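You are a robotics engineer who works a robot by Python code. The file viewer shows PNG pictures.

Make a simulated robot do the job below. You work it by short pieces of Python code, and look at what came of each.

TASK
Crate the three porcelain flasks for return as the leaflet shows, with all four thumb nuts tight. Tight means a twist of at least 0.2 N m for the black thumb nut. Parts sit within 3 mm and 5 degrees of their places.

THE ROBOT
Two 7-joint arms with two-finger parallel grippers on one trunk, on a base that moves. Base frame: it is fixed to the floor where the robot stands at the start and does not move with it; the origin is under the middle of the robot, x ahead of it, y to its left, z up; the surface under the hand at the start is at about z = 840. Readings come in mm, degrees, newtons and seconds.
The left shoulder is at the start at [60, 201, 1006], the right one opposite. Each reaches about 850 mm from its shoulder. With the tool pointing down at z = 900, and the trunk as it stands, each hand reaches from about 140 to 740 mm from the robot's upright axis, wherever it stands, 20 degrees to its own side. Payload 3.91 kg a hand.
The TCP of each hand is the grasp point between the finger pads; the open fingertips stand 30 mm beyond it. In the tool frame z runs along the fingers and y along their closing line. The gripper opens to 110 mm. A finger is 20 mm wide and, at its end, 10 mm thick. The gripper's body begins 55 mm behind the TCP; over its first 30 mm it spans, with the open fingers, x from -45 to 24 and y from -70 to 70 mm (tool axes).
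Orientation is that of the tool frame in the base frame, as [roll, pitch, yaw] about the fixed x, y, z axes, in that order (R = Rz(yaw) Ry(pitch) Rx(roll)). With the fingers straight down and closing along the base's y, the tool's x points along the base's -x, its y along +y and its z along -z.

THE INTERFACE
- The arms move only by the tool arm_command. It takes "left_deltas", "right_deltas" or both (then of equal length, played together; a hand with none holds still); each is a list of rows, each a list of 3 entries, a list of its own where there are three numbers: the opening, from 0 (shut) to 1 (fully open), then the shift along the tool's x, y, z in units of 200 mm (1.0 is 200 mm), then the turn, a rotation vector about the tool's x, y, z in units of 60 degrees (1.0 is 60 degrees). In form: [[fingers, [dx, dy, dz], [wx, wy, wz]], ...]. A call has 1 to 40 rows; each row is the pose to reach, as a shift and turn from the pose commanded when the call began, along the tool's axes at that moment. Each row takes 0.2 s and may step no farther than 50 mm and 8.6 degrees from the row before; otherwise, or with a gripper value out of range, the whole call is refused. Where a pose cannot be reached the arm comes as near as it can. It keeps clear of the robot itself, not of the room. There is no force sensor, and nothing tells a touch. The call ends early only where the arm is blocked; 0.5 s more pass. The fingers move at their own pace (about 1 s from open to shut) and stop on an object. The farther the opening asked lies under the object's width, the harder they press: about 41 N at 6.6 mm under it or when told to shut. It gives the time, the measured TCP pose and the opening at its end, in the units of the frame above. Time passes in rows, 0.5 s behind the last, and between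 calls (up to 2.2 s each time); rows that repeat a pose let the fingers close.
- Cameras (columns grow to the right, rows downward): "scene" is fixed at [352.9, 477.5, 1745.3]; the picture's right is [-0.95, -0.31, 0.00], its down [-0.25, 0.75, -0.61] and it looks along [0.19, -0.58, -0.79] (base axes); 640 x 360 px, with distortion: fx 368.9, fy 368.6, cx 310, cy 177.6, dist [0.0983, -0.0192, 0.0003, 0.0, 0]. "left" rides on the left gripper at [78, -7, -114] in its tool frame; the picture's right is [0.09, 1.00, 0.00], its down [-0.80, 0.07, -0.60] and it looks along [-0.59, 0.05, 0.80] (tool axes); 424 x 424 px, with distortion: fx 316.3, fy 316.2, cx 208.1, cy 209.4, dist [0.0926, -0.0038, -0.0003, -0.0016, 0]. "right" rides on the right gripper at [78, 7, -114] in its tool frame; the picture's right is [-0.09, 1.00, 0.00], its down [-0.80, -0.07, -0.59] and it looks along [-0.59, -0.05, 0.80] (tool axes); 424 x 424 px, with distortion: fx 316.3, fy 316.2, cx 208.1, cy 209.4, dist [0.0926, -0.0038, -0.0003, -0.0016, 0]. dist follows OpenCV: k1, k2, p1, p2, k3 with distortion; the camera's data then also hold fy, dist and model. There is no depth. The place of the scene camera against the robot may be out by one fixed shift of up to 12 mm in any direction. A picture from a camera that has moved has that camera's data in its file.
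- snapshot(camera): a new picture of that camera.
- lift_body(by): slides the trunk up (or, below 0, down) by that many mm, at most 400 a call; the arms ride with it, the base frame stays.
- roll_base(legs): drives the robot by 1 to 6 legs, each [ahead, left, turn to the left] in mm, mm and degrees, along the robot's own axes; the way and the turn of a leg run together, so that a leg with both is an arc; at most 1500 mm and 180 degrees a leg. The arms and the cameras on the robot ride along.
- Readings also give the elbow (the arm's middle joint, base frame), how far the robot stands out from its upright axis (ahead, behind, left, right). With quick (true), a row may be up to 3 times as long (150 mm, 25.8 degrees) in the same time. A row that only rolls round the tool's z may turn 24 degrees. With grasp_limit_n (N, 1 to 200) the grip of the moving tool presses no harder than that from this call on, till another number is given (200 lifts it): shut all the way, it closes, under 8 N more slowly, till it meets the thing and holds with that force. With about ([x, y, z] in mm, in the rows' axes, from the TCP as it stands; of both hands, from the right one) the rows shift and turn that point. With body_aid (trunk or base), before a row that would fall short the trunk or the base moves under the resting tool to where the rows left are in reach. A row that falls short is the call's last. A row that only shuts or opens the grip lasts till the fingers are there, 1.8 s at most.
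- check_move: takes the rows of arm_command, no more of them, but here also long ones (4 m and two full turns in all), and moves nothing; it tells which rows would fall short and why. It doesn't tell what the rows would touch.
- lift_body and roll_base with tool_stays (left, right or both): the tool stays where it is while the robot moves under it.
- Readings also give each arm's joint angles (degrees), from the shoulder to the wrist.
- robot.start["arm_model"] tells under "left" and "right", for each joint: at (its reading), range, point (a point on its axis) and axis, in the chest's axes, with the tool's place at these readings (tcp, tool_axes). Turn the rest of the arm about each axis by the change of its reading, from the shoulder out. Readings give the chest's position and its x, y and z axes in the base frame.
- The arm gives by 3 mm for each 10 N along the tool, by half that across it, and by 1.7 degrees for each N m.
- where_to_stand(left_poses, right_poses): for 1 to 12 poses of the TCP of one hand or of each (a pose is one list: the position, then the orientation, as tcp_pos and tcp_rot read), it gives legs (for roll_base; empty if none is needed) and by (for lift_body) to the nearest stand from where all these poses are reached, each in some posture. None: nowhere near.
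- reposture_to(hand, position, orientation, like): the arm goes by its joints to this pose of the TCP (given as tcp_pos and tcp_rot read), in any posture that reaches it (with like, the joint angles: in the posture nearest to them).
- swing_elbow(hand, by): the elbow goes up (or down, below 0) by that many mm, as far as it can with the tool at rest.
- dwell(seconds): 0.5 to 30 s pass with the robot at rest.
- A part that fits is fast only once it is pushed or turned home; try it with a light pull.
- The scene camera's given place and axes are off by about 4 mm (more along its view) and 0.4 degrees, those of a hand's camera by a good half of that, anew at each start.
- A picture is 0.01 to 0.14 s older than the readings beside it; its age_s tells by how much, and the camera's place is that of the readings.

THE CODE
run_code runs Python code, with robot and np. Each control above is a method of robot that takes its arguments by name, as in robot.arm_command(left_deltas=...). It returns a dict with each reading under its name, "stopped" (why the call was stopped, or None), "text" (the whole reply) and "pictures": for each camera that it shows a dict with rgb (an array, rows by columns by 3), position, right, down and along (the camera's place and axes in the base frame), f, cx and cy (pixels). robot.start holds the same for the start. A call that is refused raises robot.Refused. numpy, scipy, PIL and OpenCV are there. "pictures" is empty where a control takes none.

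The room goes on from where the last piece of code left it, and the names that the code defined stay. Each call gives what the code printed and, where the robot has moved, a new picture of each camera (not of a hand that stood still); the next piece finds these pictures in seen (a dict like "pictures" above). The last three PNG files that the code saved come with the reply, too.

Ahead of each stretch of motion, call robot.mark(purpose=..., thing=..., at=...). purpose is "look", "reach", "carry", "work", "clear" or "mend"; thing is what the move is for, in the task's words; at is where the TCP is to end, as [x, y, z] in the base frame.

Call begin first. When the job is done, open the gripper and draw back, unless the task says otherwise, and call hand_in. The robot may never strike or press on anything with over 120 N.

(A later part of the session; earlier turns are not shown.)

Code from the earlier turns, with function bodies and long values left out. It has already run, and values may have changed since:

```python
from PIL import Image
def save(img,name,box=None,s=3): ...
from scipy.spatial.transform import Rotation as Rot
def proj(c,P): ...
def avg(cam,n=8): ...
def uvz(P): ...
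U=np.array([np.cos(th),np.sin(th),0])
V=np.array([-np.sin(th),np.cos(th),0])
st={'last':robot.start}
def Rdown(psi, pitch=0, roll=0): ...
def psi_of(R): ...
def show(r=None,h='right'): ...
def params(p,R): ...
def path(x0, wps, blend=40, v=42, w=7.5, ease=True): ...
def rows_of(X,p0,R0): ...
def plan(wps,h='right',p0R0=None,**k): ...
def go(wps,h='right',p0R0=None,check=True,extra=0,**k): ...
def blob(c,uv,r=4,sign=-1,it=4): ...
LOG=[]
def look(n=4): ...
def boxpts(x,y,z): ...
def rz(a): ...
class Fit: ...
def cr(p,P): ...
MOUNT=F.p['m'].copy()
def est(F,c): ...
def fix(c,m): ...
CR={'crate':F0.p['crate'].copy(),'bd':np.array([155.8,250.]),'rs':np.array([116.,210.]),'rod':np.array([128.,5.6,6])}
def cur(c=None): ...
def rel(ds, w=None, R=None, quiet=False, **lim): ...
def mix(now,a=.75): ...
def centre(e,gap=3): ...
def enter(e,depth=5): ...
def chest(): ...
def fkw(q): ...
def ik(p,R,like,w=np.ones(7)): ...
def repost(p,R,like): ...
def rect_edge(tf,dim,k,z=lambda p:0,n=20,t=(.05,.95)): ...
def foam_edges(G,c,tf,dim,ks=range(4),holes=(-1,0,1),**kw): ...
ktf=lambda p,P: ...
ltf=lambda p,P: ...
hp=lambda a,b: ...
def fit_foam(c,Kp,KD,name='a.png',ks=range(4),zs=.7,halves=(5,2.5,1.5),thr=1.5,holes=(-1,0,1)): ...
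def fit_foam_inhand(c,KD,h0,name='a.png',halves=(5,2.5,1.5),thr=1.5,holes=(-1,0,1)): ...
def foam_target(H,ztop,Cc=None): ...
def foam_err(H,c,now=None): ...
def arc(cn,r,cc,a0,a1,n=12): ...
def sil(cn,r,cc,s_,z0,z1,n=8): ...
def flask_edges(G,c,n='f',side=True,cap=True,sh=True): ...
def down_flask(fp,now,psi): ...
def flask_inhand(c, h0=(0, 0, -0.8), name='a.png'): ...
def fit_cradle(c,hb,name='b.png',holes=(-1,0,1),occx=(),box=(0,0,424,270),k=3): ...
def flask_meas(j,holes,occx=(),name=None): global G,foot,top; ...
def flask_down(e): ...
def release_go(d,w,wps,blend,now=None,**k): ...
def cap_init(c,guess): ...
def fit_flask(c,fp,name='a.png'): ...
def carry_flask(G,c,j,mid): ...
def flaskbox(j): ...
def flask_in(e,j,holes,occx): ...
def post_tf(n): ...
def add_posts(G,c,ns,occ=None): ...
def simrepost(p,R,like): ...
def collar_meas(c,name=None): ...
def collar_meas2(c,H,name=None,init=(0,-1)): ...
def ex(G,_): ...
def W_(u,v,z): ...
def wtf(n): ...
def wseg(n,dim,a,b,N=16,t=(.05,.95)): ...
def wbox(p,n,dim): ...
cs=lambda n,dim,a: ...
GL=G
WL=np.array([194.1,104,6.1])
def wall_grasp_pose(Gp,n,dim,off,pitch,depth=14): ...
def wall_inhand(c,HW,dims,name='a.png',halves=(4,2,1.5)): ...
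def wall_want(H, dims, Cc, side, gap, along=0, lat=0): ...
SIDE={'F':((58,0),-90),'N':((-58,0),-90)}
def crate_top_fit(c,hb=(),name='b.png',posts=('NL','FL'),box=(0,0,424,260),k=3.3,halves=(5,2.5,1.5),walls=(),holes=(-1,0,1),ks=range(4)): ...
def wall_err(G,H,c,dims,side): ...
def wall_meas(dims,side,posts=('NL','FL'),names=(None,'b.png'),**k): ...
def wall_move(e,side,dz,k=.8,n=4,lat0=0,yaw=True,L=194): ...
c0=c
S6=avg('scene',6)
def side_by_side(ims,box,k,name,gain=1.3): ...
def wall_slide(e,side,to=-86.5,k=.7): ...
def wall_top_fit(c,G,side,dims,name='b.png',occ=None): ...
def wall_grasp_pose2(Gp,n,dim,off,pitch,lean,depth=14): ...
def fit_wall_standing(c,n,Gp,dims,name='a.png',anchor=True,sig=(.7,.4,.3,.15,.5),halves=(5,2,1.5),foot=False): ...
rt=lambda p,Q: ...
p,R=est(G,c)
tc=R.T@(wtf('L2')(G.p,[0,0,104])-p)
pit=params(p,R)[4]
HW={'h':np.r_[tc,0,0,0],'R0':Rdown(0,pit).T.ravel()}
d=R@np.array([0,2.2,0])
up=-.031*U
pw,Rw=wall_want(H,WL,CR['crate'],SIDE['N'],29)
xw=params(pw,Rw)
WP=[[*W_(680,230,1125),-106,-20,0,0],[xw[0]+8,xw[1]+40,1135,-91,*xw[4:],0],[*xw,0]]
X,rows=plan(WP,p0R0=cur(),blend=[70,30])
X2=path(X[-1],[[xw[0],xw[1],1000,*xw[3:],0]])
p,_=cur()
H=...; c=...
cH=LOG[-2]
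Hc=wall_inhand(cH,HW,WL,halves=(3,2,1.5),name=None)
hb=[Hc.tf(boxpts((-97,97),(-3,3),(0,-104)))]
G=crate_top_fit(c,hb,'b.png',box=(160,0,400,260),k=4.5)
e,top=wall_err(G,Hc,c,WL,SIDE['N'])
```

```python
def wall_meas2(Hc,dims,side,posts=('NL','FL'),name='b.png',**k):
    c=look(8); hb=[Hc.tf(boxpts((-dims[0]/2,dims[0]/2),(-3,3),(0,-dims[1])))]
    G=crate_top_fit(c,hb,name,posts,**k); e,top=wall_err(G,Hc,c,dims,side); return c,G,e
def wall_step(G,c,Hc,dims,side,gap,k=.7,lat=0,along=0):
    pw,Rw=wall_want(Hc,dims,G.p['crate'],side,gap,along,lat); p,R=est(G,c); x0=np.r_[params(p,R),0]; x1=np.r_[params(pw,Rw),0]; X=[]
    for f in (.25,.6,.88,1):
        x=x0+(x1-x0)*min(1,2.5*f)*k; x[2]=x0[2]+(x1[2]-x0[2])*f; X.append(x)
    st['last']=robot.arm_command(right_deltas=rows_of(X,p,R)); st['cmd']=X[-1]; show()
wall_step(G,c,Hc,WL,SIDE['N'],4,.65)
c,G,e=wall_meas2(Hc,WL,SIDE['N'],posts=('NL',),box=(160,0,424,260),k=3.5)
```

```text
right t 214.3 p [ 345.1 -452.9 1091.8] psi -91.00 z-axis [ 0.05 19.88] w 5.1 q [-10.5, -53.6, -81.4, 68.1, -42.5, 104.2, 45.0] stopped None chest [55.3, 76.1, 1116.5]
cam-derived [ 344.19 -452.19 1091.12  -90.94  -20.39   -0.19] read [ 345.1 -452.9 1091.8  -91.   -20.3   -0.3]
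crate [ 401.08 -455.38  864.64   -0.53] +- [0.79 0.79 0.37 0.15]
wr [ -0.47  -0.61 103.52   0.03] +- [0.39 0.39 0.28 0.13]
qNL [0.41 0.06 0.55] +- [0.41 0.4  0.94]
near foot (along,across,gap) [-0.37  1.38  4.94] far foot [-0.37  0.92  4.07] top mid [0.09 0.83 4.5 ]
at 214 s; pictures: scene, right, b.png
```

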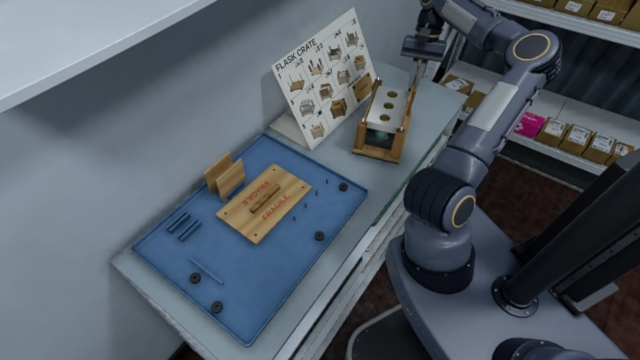

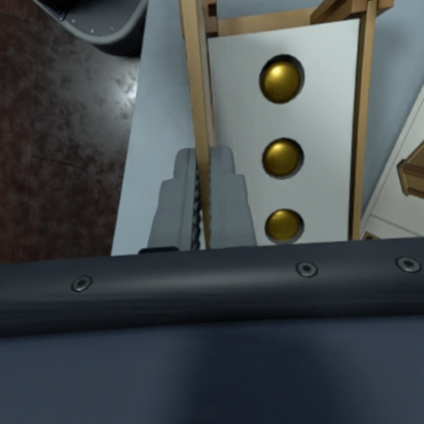

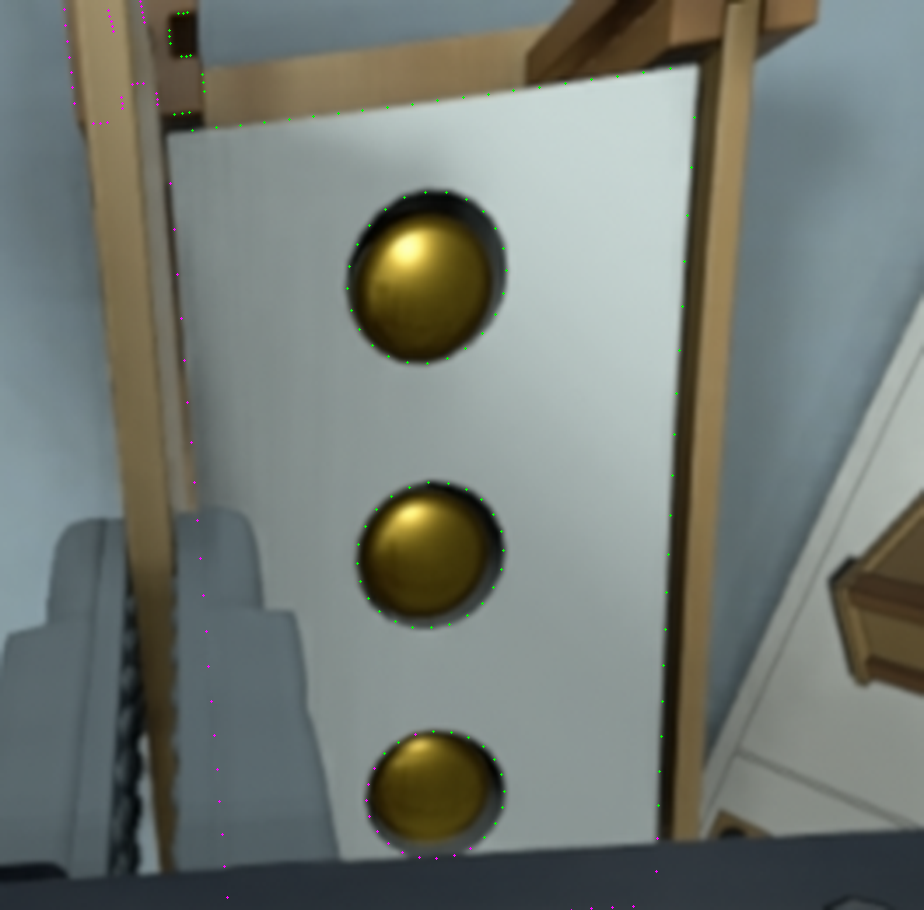

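```python
rel([[-.6,-.15,-.7,.05],[-.9,-.25,-1.6,.05]])
c,G,e=wall_meas2(Hc,WL,SIDE['N'],posts=('NL',),name=None)
def wall_enter(e,side,lat=0,k=.7):
    global c0,S6
    c0=LOG[-1]; S6=avg('scene',6); Rw=rz(CR['crate'][3]+side[1]); m=e.mean(0); d=-Rw@np.array([m[0],m[1]-lat,0])*k; z=m[2]+6
    rel([[d[0],d[1],-z*f] for f in (.08,.22,.38,.55,.75,1)])
if abs(e[:,1].mean()-.2)<.6 and abs(e[:,0].mean())<.7:
    wall_enter(e,SIDE['N'],.2)
    c,G,e=wall_meas2(Hc,WL,SIDE['N'],posts=('NL',),name=None); S7=avg('scene',6)
    side_by_side([c0,c],(170,0,240,150),5,'a.png'); side_by_side([S6,S7],(380,50,450,150),7,'b.png')
```

```text
right t 214.9 p [ 343.  -452.9 1090.9] psi -91.00 z-axis [ 0.05 19.88] w 5.1 q [-10.3, -53.7, -81.4, 68.2, -42.6, 104.1, 44.9] stopped None chest [55.2, 76.1, 1116.5]
cam-derived [ 343.18 -452.34 1091.3   -90.83  -20.25   -0.17] read [ 343.  -452.9 1090.9  -91.   -20.3   -0.3]
crate [ 401.42 -455.63  864.74   -0.43] +- [0.79 0.79 0.37 0.15]
wr [ -0.4   -0.58 103.6    0.03] +- [0.39 0.39 0.28 0.13]
qNL [ 0.35 -0.03  1.12] +- [0.41 0.4  0.97]
near foot (along,across,gap) [-0.36 -0.05  4.43] far foot [-0.36 -0.51  4.02] top mid [-0.14 -0.62  4.23]
right t 216.4 p [ 343.1 -453.6 1079.4] psi -91.00 z-axis [ 0.05 19.97] w 5.1 q [-10.7, -54.6, -82.2, 69.1, -43.2, 102.8, 45.0] stopped None chest [55.3, 76.0, 1116.5]
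cam-derived [ 342.88 -454.51 1078.79  -90.81  -20.27   -0.17] read [ 343.1 -453.6 1079.4  -91.   -20.4   -0.3]
crate [ 400.91 -456.86  864.64   -0.4 ] +- [0.79 0.79 0.37 0.15]
wr [ -0.52  -0.69 103.55   0.05] +- [0.39 0.39 0.28 0.13]
qNL [ 0.45 -0.06  0.57] +- [0.42 0.41 1.29]
near foot (along,across,gap) [ 0.13  0.33 -7.57] far foot [ 0.13 -0.15 -8.05] top mid [ 0.38 -0.25 -7.81]
at 216 s; pictures: scene, right, a.png, b.png
```

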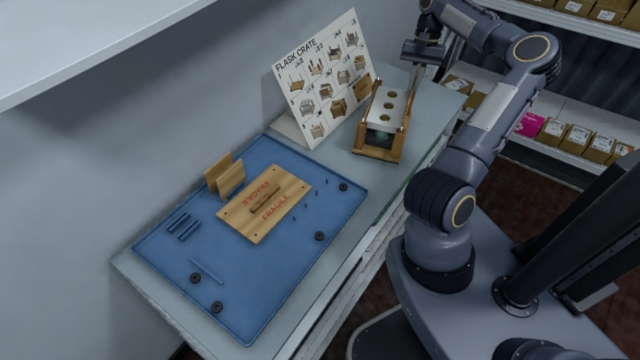

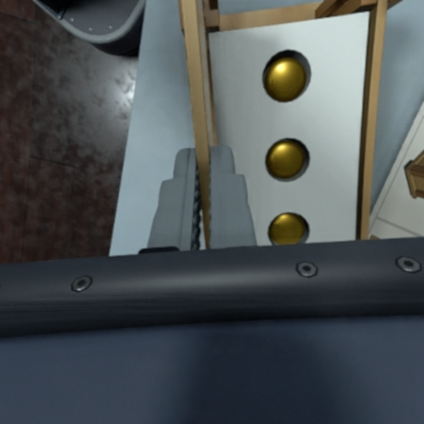

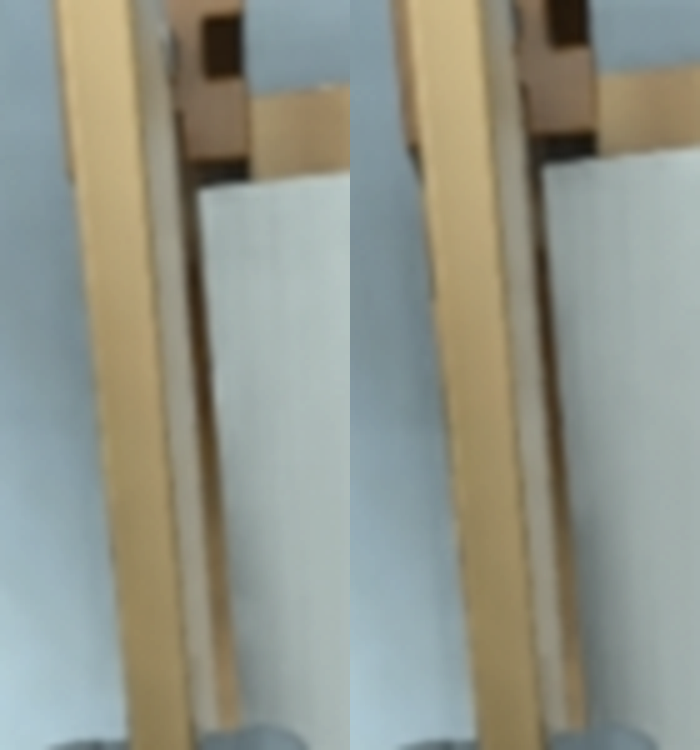

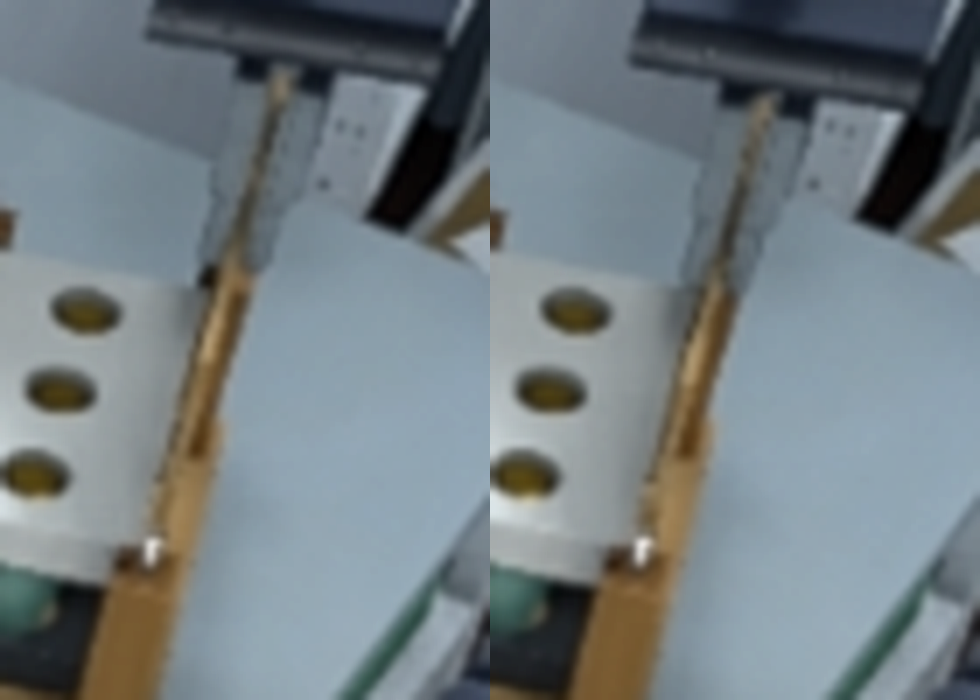

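```python
import inspect
print(e)
print(SIDE, HW, Hc)
show()
```

```text
[[ 0.13  0.33 -7.57]
 [ 0.13 -0.15 -8.05]]
{'F': ((58, 0), -90), 'N': ((-58, 0), -90)} {'h': array([-6.44,  5.54, 10.45,  0.  ,  0.  ,  0.  ]), 'R0': array([-0.94,  0.  ,  0.34,  0.  ,  1.  ,  0.  , -0.34,  0.  , -0.94])} <Fit object at 0x7f799b501ed0>
right t 216.4 p [ 343.1 -453.6 1079.4] psi -91.00 z-axis [ 0.05 19.97] w 5.1 q [-10.7, -54.6, -82.2, 69.1, -43.2, 102.8, 45.0] stopped None chest [55.3, 76.0, 1116.5]
at 216 s; pictures: none, as the robot has not moved
```

```python
robot.mark(purpose='carry',thing='second long wall',at=[343,-454,1002])
wall_slide(e,SIDE['N'],to=-85)
c=look(6); S=avg('scene',4)
save(c['rgb'],'a.png',(0,0,424,424),2)
```

```text
right t 218.5 p [ 342.6 -452.8 1000.6] psi -91.00 z-axis [ 0.05 19.97] w 5.1 q [-12.7, -60.9, -86.7, 74.7, -48.1, 94.3, 46.1] stopped None chest [55.3, 75.6, 1114.6]
cam-derived [ 341.76 -452.08 1000.09  -90.76  -20.28   -0.25] read [ 342.6 -452.8 1000.6  -91.   -20.4   -0.3]
at 219 s; pictures: scene, right, a.png
```

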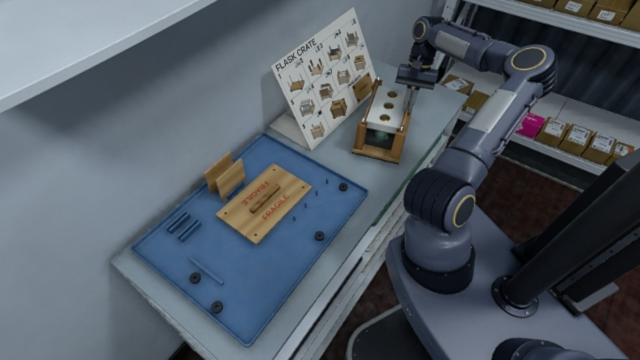

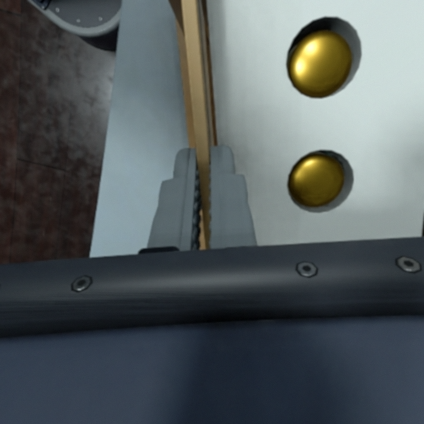

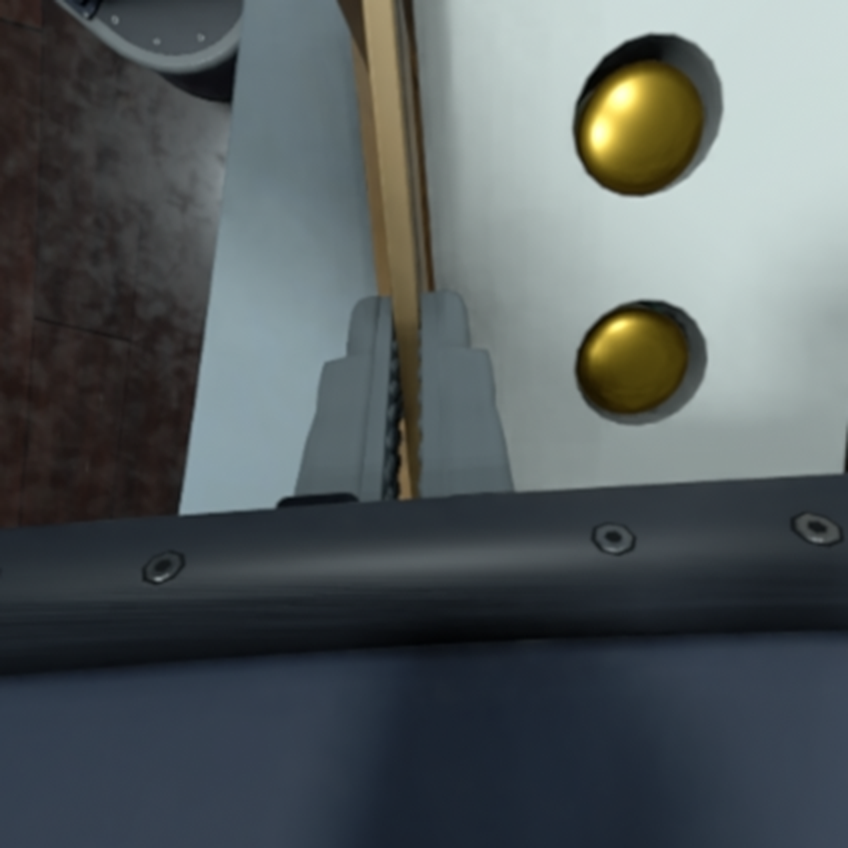

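```python
robot.mark(purpose='clear',thing='second long wall',at=[350,-425,1085])
x=params(*cur())
release_go([0,0,0],28,[[0,0,1030],[x[0]+8,x[1]+25,1085,x[3],x[4],x[5],30]],[10],v=30)
c=look(8); S=avg('scene',6)
save(c['rgb'],'a.png',(0,0,424,260),3); save(S['rgb'],'b.png',(320,40,450,180),7)
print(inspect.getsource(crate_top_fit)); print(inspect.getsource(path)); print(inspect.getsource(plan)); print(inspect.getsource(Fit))
```

```text
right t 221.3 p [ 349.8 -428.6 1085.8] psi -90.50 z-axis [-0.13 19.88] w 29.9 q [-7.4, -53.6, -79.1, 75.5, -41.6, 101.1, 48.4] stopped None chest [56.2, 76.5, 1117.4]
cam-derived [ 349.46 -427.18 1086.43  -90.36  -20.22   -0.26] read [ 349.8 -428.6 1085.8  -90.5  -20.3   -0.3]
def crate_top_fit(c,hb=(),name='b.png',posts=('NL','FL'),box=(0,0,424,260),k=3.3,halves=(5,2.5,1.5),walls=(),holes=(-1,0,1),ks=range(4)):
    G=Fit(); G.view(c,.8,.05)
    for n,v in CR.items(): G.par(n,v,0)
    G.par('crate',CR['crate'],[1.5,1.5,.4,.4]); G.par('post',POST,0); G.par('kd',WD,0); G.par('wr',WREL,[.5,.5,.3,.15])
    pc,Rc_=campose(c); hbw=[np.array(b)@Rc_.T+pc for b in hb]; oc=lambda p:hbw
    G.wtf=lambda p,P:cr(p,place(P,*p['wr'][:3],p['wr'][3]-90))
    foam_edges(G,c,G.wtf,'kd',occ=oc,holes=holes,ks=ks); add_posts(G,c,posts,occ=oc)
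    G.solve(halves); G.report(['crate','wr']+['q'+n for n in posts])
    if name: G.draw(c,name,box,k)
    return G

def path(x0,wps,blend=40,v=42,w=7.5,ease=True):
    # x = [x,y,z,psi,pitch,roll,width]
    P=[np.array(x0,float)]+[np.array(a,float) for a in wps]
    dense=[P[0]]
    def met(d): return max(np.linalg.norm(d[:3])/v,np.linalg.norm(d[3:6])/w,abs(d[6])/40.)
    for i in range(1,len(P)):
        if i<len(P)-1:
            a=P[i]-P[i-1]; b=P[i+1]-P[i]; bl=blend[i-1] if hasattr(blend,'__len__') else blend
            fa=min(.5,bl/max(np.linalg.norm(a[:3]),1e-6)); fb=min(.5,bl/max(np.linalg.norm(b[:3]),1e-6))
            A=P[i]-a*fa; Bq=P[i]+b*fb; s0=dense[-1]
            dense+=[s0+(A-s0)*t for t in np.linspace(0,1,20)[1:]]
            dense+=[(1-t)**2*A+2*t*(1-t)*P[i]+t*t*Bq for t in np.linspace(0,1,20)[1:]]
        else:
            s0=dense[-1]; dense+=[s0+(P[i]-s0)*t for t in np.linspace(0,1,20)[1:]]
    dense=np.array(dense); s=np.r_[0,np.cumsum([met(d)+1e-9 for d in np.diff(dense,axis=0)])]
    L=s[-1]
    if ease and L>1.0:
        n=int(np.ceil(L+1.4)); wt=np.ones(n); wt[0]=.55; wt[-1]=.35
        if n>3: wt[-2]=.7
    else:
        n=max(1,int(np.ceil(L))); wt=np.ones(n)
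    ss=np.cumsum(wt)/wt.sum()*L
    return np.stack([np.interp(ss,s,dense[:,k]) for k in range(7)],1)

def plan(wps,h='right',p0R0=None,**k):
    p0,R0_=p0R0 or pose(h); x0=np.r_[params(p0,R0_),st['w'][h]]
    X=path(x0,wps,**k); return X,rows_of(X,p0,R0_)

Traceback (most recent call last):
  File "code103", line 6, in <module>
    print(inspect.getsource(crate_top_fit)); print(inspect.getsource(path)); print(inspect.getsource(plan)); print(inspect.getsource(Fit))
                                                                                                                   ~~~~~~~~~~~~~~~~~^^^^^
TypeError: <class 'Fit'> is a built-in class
at 221 s; pictures: scene, right, a.png, b.png
```

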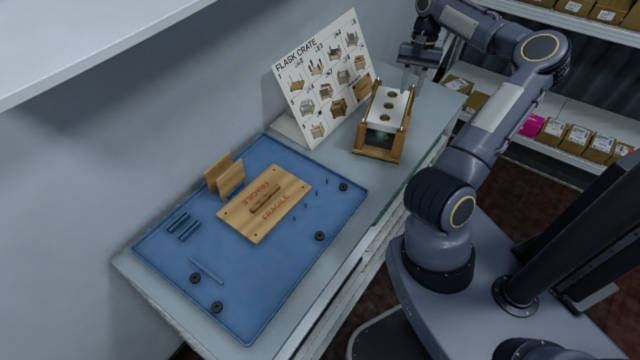

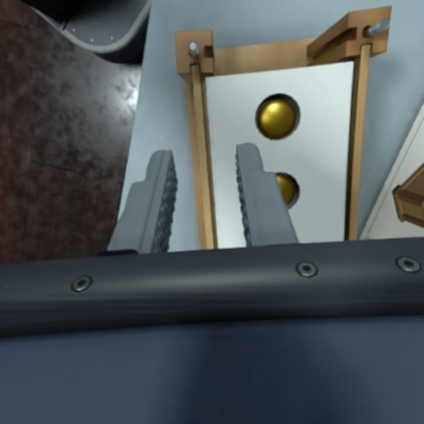

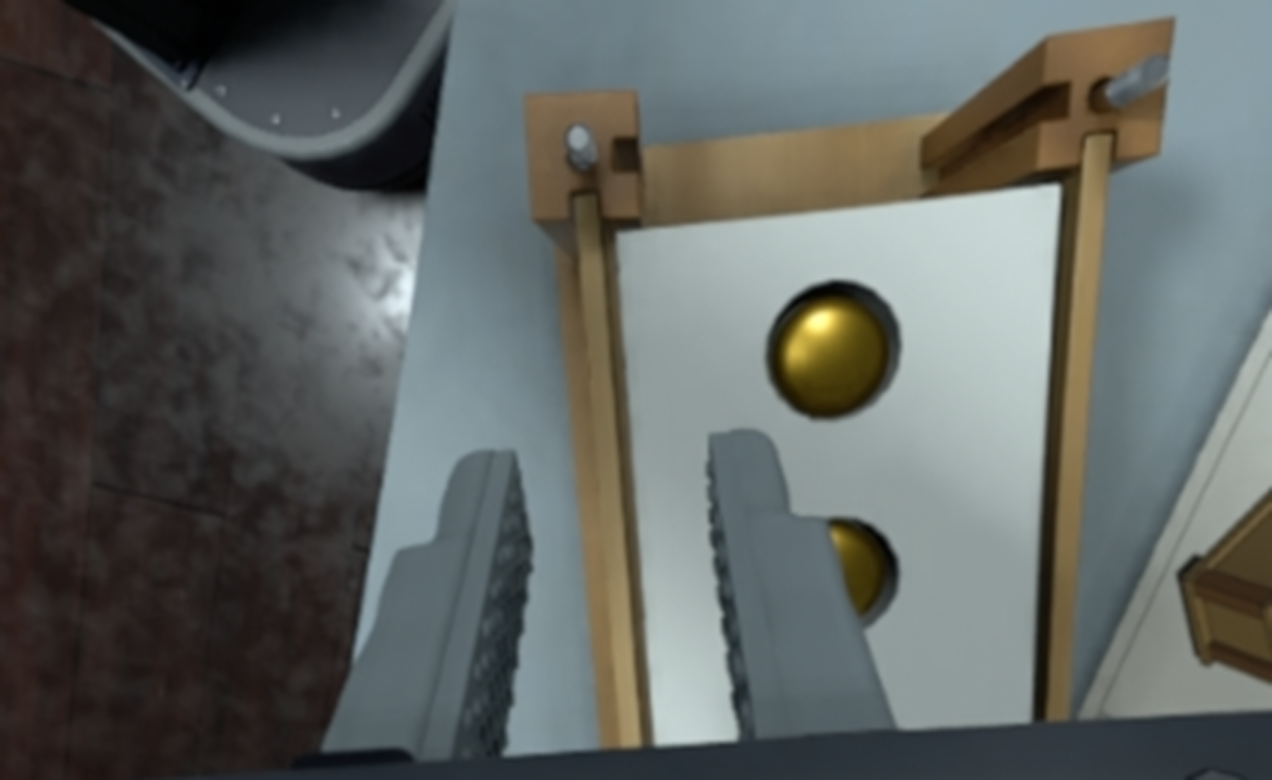

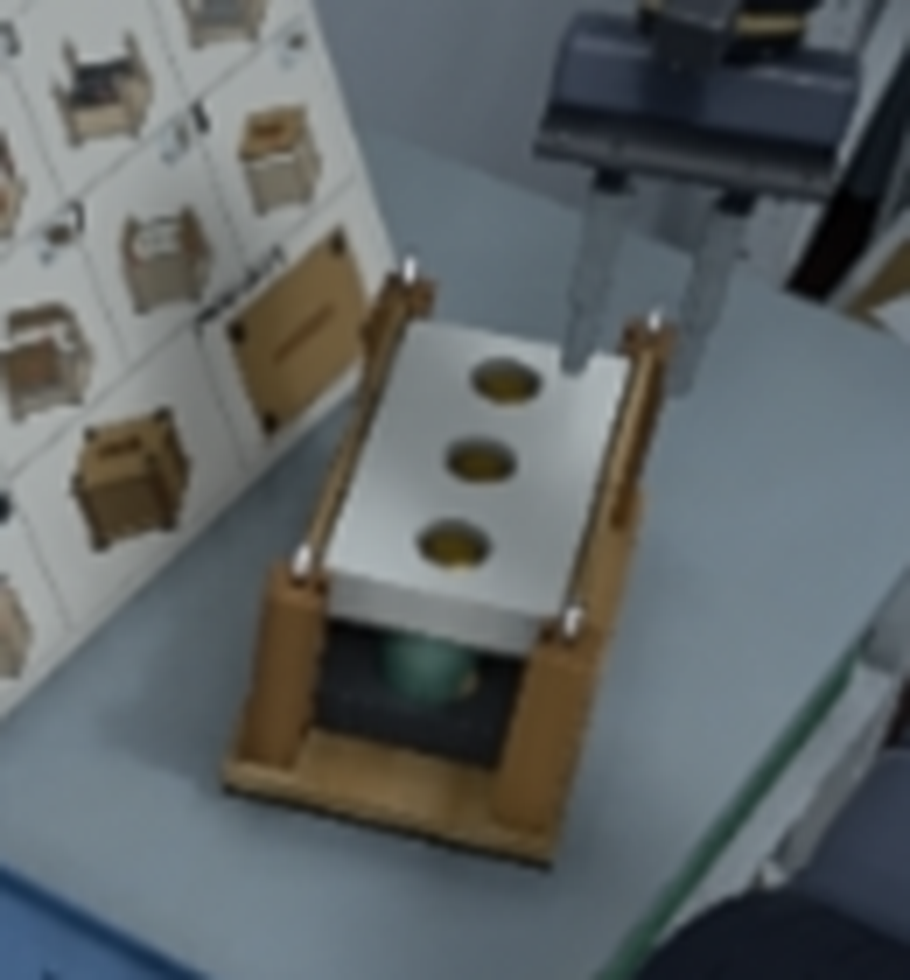

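```python
G=crate_top_fit(c,(),None,('NL','FL'),holes=(-1,0,1))
im=Image.fromarray(c['rgb']).crop((160,0,410,130)).resize((1250,650),Image.LANCZOS)
from PIL import ImageDraw
d=ImageDraw.Draw(im)
for sx in (-1,1):
    P=np.array([cr(G.p,q) for q in [[sx*58-2.85,0,104],[sx*58-2.85,97,104],[sx*58+2.85,97,104],[sx*58+2.85,0,104]]])
    try: cc=G.cam(0)
    except Exception as ex: print(ex); cc=fix(c,MOUNT)
    u=(proj(cc,P)+.5-[160,0])*5
    d.line([tuple(a) for a in u],fill=(255,0,0),width=1)
im.save('a.png')
print({k:GL.p[k] for k in GL.p if not k.startswith('c')})
```

```text
crate [ 401.15 -455.94  864.85   -0.56] +- [0.76 0.73 0.36 0.13]
wr [ -0.29  -0.52 103.45   0.13] +- [0.29 0.15 0.27 0.11]
qNL [-0.95  0.61 -3.82] +- [0.16 0.24 0.34]
qFL [ 0.12  0.79 -0.14] +- [0.19 0.13 0.34]
{'m': array([ 1.28, -0.6 ,  0.53, -0.13, -0.  , -0.05]), 'e0': array([-0.18, -0.01,  0.51,  0.01,  0.  ,  0.  ]), 'e1': array([ 0.  , -0.11,  0.12,  0.  ,  0.  ,  0.01]), 'e2': array([ 0.38,  0.85, -0.06, -0.02,  0.01, -0.  ]), 'e3': array([ -1.4 ,  -7.77, -13.33,   0.37,  -0.11,  -0.2 ]), 'wl': array([194.22, 102.27,   6.18]), 'ws': array([100.17, 103.62,   4.86]), 'L1': array([ 834.14,   90.97,  843.31, -108.03,    0.62]), 'L2': array([ 876.28,   77.16,  842.25, -108.1 ,   -0.04]), 'S1': array([ 779.63,  -76.97,  842.88, -108.14,   -0.15]), 'S2': array([ 819.3 ,  -86.91,  842.9 , -107.77,    0.2 ]), 'nut4': array([751.05, 207.85, 855.91]), 'h1': array([653.55,  51.23, 858.98]), 'h2': array([762.75,  13.27, 858.96])}
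at 221 s; pictures: a.png
```

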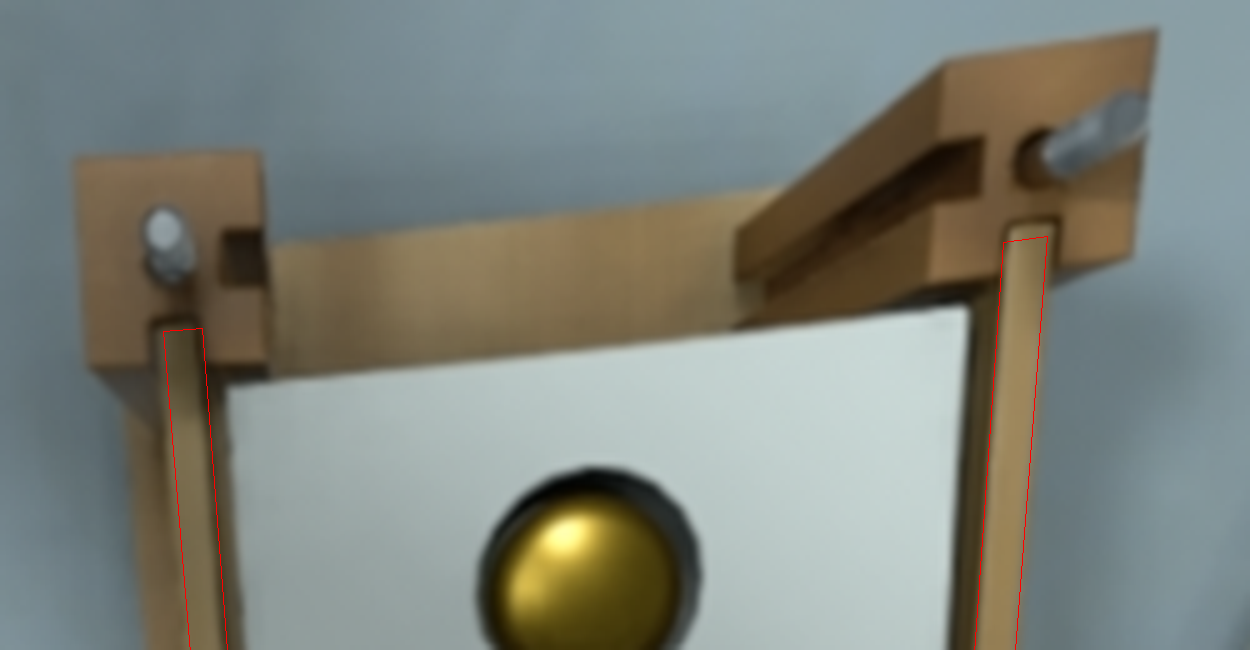

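```python
CR['crate']=(CR['crate']+G.p['crate'])/2; print(CR)
WS=[100.1,104,5.7]
pg,Rg=wall_grasp_pose2(GL.p,'S1',WS,0,-20,0); xg=params(pg,Rg); print(xg)
qn=np.array(st['last']['right_joint angles'])
x0=params(*cur())
q=qn.copy()
for t in np.linspace(0,1,6):
    x=x0+(xg+[0,0,60,0,0,0]-x0)*t
    q,er=ik(x[:3],Rdown(*x[3:]),q); a,b,pts=fkw(q); print(x.round(),q.round(),'%.1f'%er,'elbow',uvz(pts[3])[0].round(),'wrist',uvz(pts[5])[0].round())
wps=[[560,-230,1075,-100,-20,0,30],[xg[0]-8,xg[1]-8,1050,*xg[3:],30],[xg[0],xg[1],xg[2]+45,*xg[3:],30]]
X,rows=plan(wps,'right',cur(),blend=[120,25]); print(len(rows)); print(robot.check_move(right_deltas=rows)['text'])
```

```text
{'crate': array([ 401.08, -456.27,  864.78,   -0.49]), 'bd': array([155.8, 250. ]), 'rs': array([116., 210.]), 'rod': array([128. ,   5.6,   6. ])}
[ 776.43  -86.72  960.69 -108.14  -20.      0.  ]
[ 350. -428. 1086.  -90.  -20.   -0.] [ -7. -54. -79.  76. -42. 101.  48.] 0.0 elbow [ 207. -232. 1294.] wrist [ 491. -360. 1279.]
[ 435. -360. 1073.  -94.  -20.   -0.] [-12. -49. -78.  87. -36.  90.  66.] 0.0 elbow [ 240. -224. 1309.] wrist [ 546. -269. 1265.]
[ 520. -291. 1060.  -98.  -20.   -0.] [-24. -43. -81.  91. -33.  81.  81.] 0.0 elbow [ 297. -211. 1317.] wrist [ 601. -178. 1252.]
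[ 606. -223. 1047. -101.  -20.   -0.] [-43. -40. -88.  90. -33.  74.  96.] 0.0 elbow [ 369. -188. 1311.] wrist [ 655.  -87. 1239.]
[ 691. -155. 1034. -105.  -20.   -0.] [-66. -41. -99.  82. -38.  71. 111.] 0.0 elbow [ 445. -149. 1287.] wrist [ 709.    5. 1226.]
[ 776.  -87. 1021. -108.  -20.    0.] [ -89.  -47. -108.   68.  -45.   72.  122.] 0.0 elbow [ 513.  -85. 1250.] wrist [ 764.   97. 1213.]
16
every row is in reach
at 221 s; pictures: scene
```

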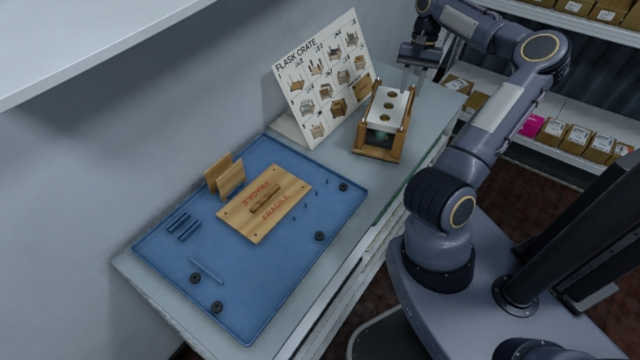

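```python
robot.mark(purpose='reach',thing='first short wall',at=[float(a) for a in xg[:3].round()])
go(wps,p0R0=cur(),blend=[120,25],extra=1)
c=look(8); save(c['rgb'],'b.png',(0,0,424,260),3)
G=fit_wall_standing(c,'S1',GL.p,WS,anchor=False,sig=(2,2,.3,.4,.5))
```

```text
right t 225.7 p [ 780.9  -87.3 1006.8] psi -108.20 z-axis [ 6.18 18.79] w 29.9 q [-90.4, -45.9, -112.9, 67.9, -41.0, 69.3, 119.1] stopped None chest [57.5, 77.0, 1115.6]
cam-derived [ 779.5   -88.24 1006.16 -108.16  -20.11    0.06] read [ 780.9  -87.3 1006.8 -108.2  -20.2   -0. ]
e0 [ 0.15  0.24 -0.02 -0.    0.    0.  ] +- [0.91 0.91 0.97 0.07 0.07 0.07]
wl [100.1  103.98   5.66] +- [0.   0.5  0.08]
S1 [ 779.42  -75.9   842.49 -108.05   -0.08] +- [1.11 0.95 0.3  0.14 0.46]
0S1[40]0.05 0S1[39]-0.06 0end[4]-0.00
at 226 s; pictures: scene, right, b.png, a.png
```

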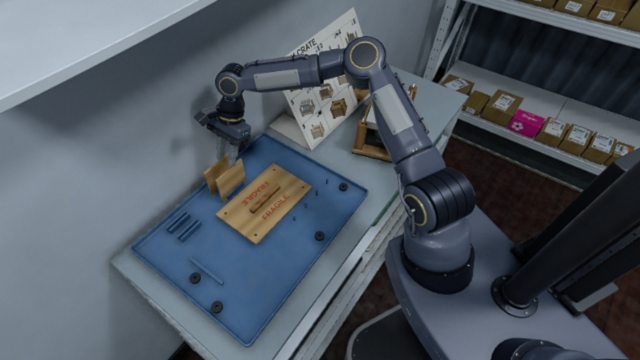

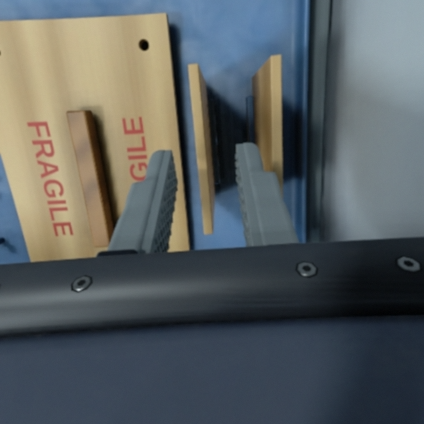

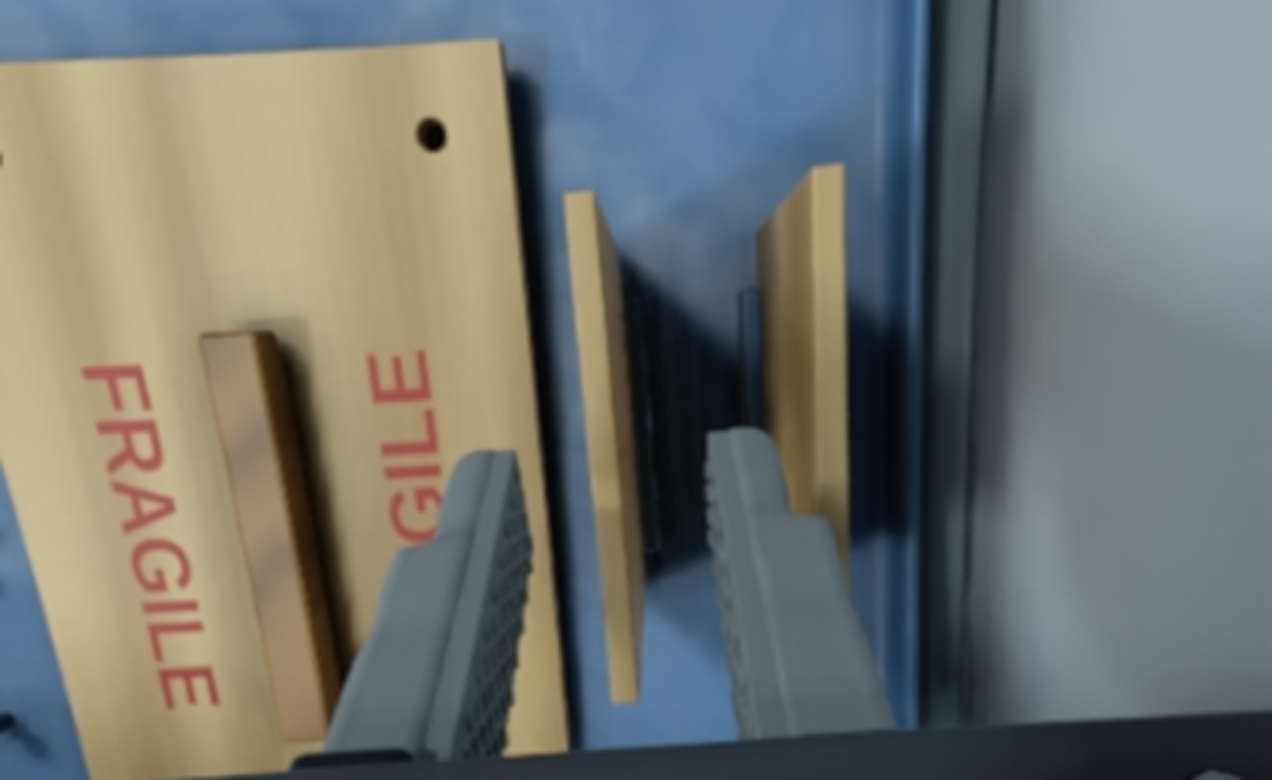

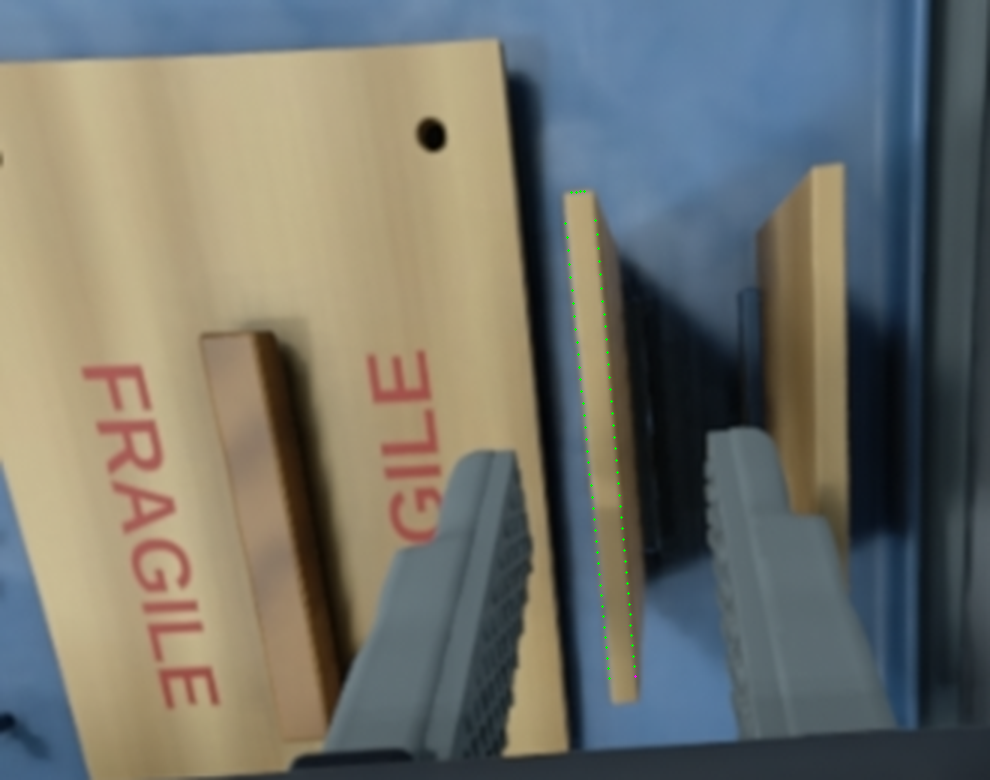

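```python
def fit_short(c,ns,Gp,name='a.png',sig=(2,2,.3,.4,.5),far=True,Ls=1,halves=(5,2,1.5),hole=True):
    G=Fit(); G.view(c,1,.07); G.par('wl',WS,[Ls,.4,.1])
    if hole:
        G.par('h2',GL.p['h2'],.4); u=proj(fix(c,MOUNT),GL.p['h2'])[0]
        if 10<u[0]<414 and 10<u[1]<240: G.point(c,lambda p:p['h2'],blob(c,u,7),.4)
    for n in ns:
        G.par(n,np.r_[Gp[n][:2],842.5,Gp[n][3:]],sig)
        for s_ in (-1,1): G.edge(c,wseg(n,'wl',[-1,s_,1],[1,s_,1],40),tag=n)
        G.edge(c,wseg(n,'wl',[-1,-1,1],[-1,1,1],4,(.3,.7)),tag='end')
        if far: G.edge(c,wseg(n,'wl',[1,-1,1],[1,1,1],4,(.3,.7)),tag='far',grow=2)
        G.edge(c,wseg(n,'wl',[-1,-1 if n=='S2' else 1,0],[-1,-1 if n=='S2' else 1,1],14,(.1,.9)),tag='vert')
    G.solve(halves); G.report(edges=True); G.draw(c,name,(150,30,330,260),5); return G
Gp=dict(GL.p); Gp['S1']=G.p['S1']; Gp['S2']=np.array([821,-86,842.5,-108,0])
G=fit_short(c,['S1','S2'],Gp); cS1=c; GS1=G
```

```text
e0 [-0.95 -0.59  0.25  0.02 -0.03 -0.01] +- [0.52 0.58 0.8  0.07 0.07 0.07]
wl [100.65 104.08   5.71] +- [0.49 0.39 0.07]
h2 [762.82  13.24 858.94] +- [0.37 0.37 0.4 ]
S1 [ 779.05  -75.22  842.52 -108.03    0.23] +- [0.5  0.49 0.3  0.14 0.16]
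S2 [ 822.29  -89.19  842.53 -107.93    0.21] +- [0.59 0.53 0.3  0.23 0.19]
0S1[40]0.10 0S1[38]-0.13 0end[4]0.01 0far[4]0.01 0vert[12]0.03 0S2[22]-0.23 0S2[22]0.41 0end[4]0.04 0vert[14]-0.05
at 226 s; pictures: a.png
```

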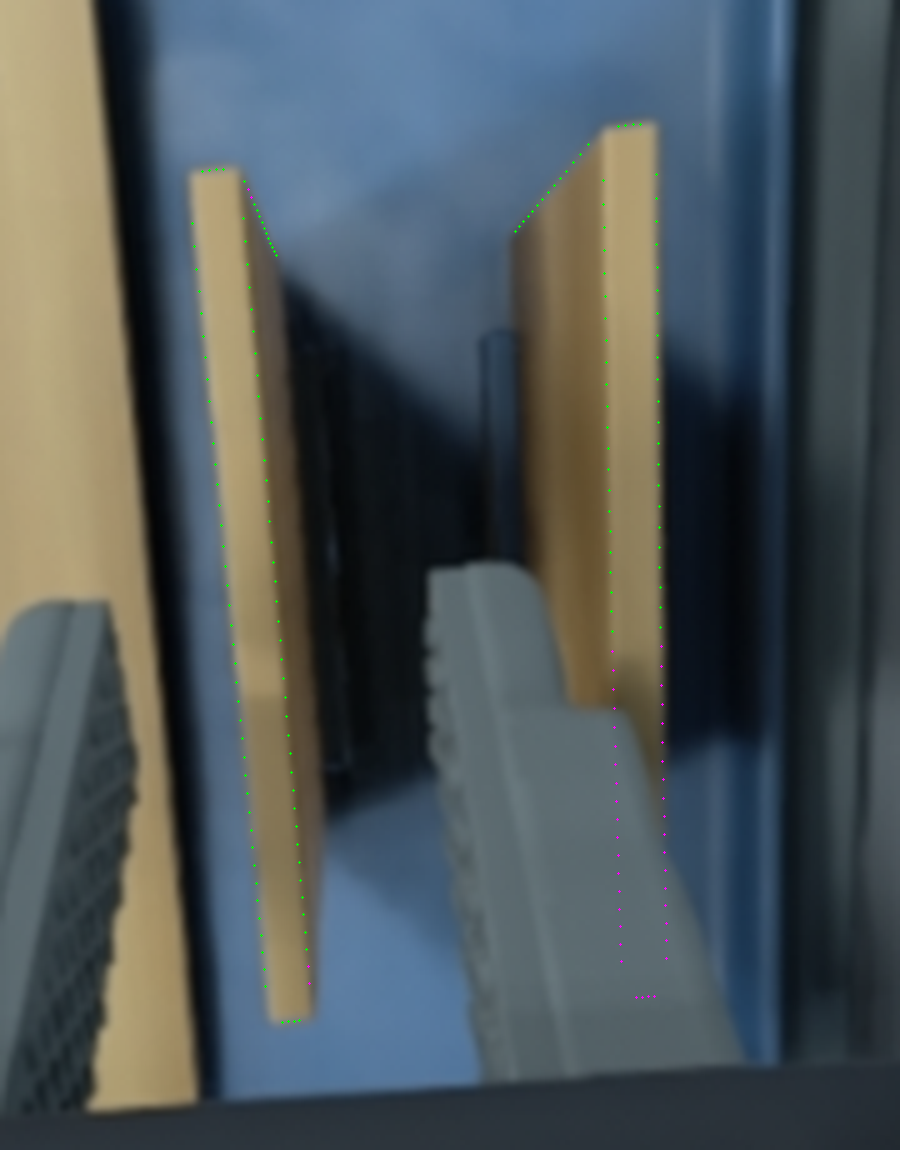

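```python
WS=[100.4,104,5.7]
Gp['S1']=G.p['S1'].copy(); Gp['S2']=G.p['S2'].copy()
pg,Rg=wall_grasp_pose2(Gp,'S1',WS,0,-20,0); xg=params(pg,Rg); print(xg,params(*est(G,c)),st['cmd'])
go([[*xg[:2],xg[2]+20,*xg[3:],24],[*xg,20]],p0R0=mix(est(G,c),.6),blend=8,v=16)
c=look(8)
G=fit_short(c,['S1'],Gp,sig=(.6,.6,.3,.15,.3),far=False,Ls=0)
pg,Rg=wall_grasp_pose2(G.p,'S1',WS,0,-20,0); p,R=est(G,c); print('want',params(pg,Rg),'is',params(p,R),'err in wall frame',rz(G.p['S1'][3]).T@(p-pg))
```

```text
[ 775.88  -84.97  960.69 -108.03  -20.      0.  ] [ 778.74  -87.34 1005.77 -108.18  -20.13    0.02] [ 776.43  -86.72 1005.69 -108.14  -20.      0.     30.  ]
right t 227.0 p [777.  -87.3 959.7] psi -108.10 z-axis [ 6.09 18.63] w 20.1 q [-90.6, -49.4, -115.3, 70.2, -43.5, 64.4, 119.4] stopped None chest [57.6, 77.0, 1115.6]
cam-derived [ 777.61  -86.77  960.98 -108.1   -19.74    0.03] read [ 777.   -87.3  959.7 -108.1  -20.     0. ]
e0 [-1.56  0.1  -0.39  0.   -0.04  0.01] +- [0.45 0.57 0.85 0.07 0.07 0.07]
wl [100.4  103.98   5.66] +- [0.   0.4  0.07]
h2 [762.85  13.13 858.9 ] +- [0.34 0.34 0.39]
S1 [ 779.34  -75.11  842.49 -107.93    0.32] +- [0.38 0.36 0.3  0.1  0.12]
0S1[37]0.02 0S1[36]-0.11 0end[4]-0.04 0vert[12]-0.02
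want [ 776.18  -84.88  960.69 -107.93  -20.      0.  ] is [ 776.1   -86.12  961.43 -108.14  -19.74   -0.01] err in wall frame [1.2  0.3  0.74]
at 227 s; pictures: scene, right, a.png
```

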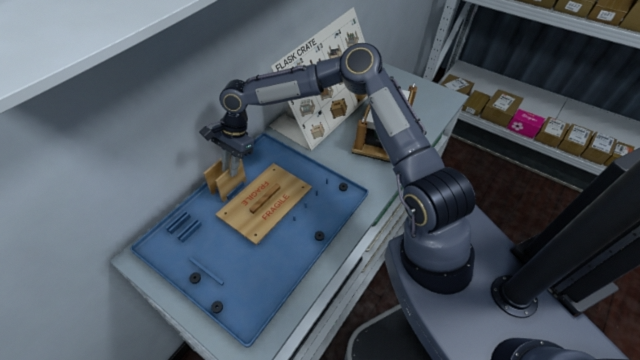

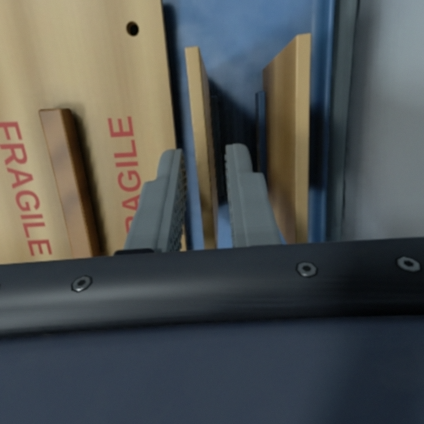

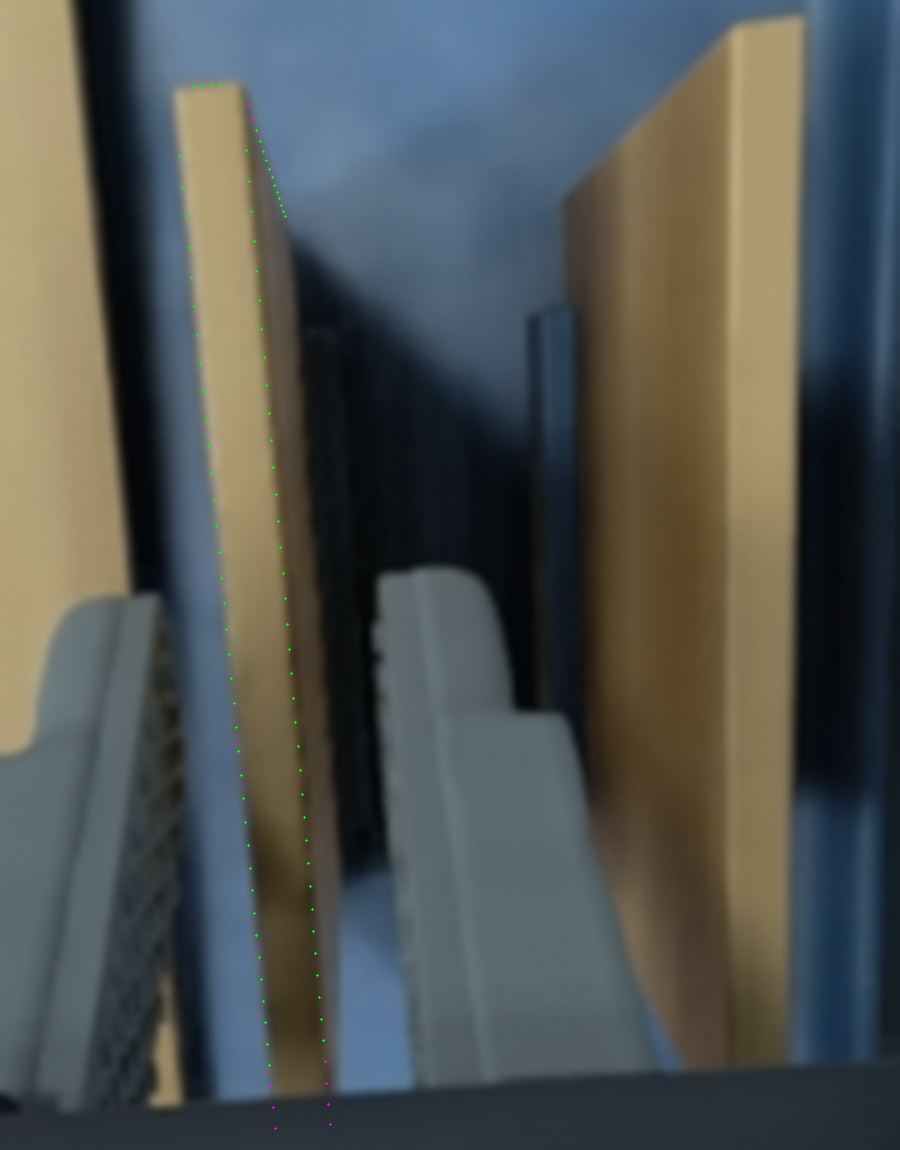

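```python
p,R=est(G,c); top=wtf('S1')(G.p,[[0,0,104]])[0]
HW={'h':np.r_[R.T@(top-p),0,0,0],'R0':Rdown(0,-20+0.26).T.ravel()}; print(HW, np.degrees(Rot.from_matrix((R.T@rz(G.p['S1'][3]))@HW['R0'].reshape(3,3).T).as_rotvec()))
qn=np.array(st['last']['right_joint angles'])
for yaw in (-180,0):
  for sy in (-105,105):
    x1=np.r_[cr(CR,[0,sy,106+118+8]),yaw,-20,0]; x0=params(p,R)+[0,0,100,0,0,0]; q=qn.copy()
    for t in np.linspace(0,1,6):
        x=x0+(x1-x0)*t; q,er=ik(x[:3],Rdown(*x[3:]),q); a,b,pts=fkw(q)
    print(x.round(),q.round(),'%.1f'%er,'elbow',uvz(pts[3])[0].round(),'wrist',uvz(pts[5])[0].round())
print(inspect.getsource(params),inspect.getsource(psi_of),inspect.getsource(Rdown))
```

```text
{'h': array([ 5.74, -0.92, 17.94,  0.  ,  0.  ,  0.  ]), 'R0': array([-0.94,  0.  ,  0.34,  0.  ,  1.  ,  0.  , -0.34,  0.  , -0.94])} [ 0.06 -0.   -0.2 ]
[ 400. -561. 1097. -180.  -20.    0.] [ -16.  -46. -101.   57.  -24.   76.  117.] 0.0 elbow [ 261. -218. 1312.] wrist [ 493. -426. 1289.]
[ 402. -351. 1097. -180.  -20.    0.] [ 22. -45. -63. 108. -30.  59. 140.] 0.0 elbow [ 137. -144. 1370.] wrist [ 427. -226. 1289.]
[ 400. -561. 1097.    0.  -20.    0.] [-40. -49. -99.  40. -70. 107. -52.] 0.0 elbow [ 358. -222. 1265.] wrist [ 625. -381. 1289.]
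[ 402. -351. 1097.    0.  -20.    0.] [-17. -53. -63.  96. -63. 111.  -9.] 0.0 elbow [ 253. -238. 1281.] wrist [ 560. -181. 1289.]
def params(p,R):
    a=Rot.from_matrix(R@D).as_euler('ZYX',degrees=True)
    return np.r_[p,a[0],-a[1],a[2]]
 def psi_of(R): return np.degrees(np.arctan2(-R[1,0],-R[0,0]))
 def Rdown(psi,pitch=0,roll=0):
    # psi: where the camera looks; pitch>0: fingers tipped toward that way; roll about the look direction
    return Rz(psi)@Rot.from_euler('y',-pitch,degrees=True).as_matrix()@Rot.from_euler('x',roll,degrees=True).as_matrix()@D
at 227 s; pictures: none, as the robot has not moved
```

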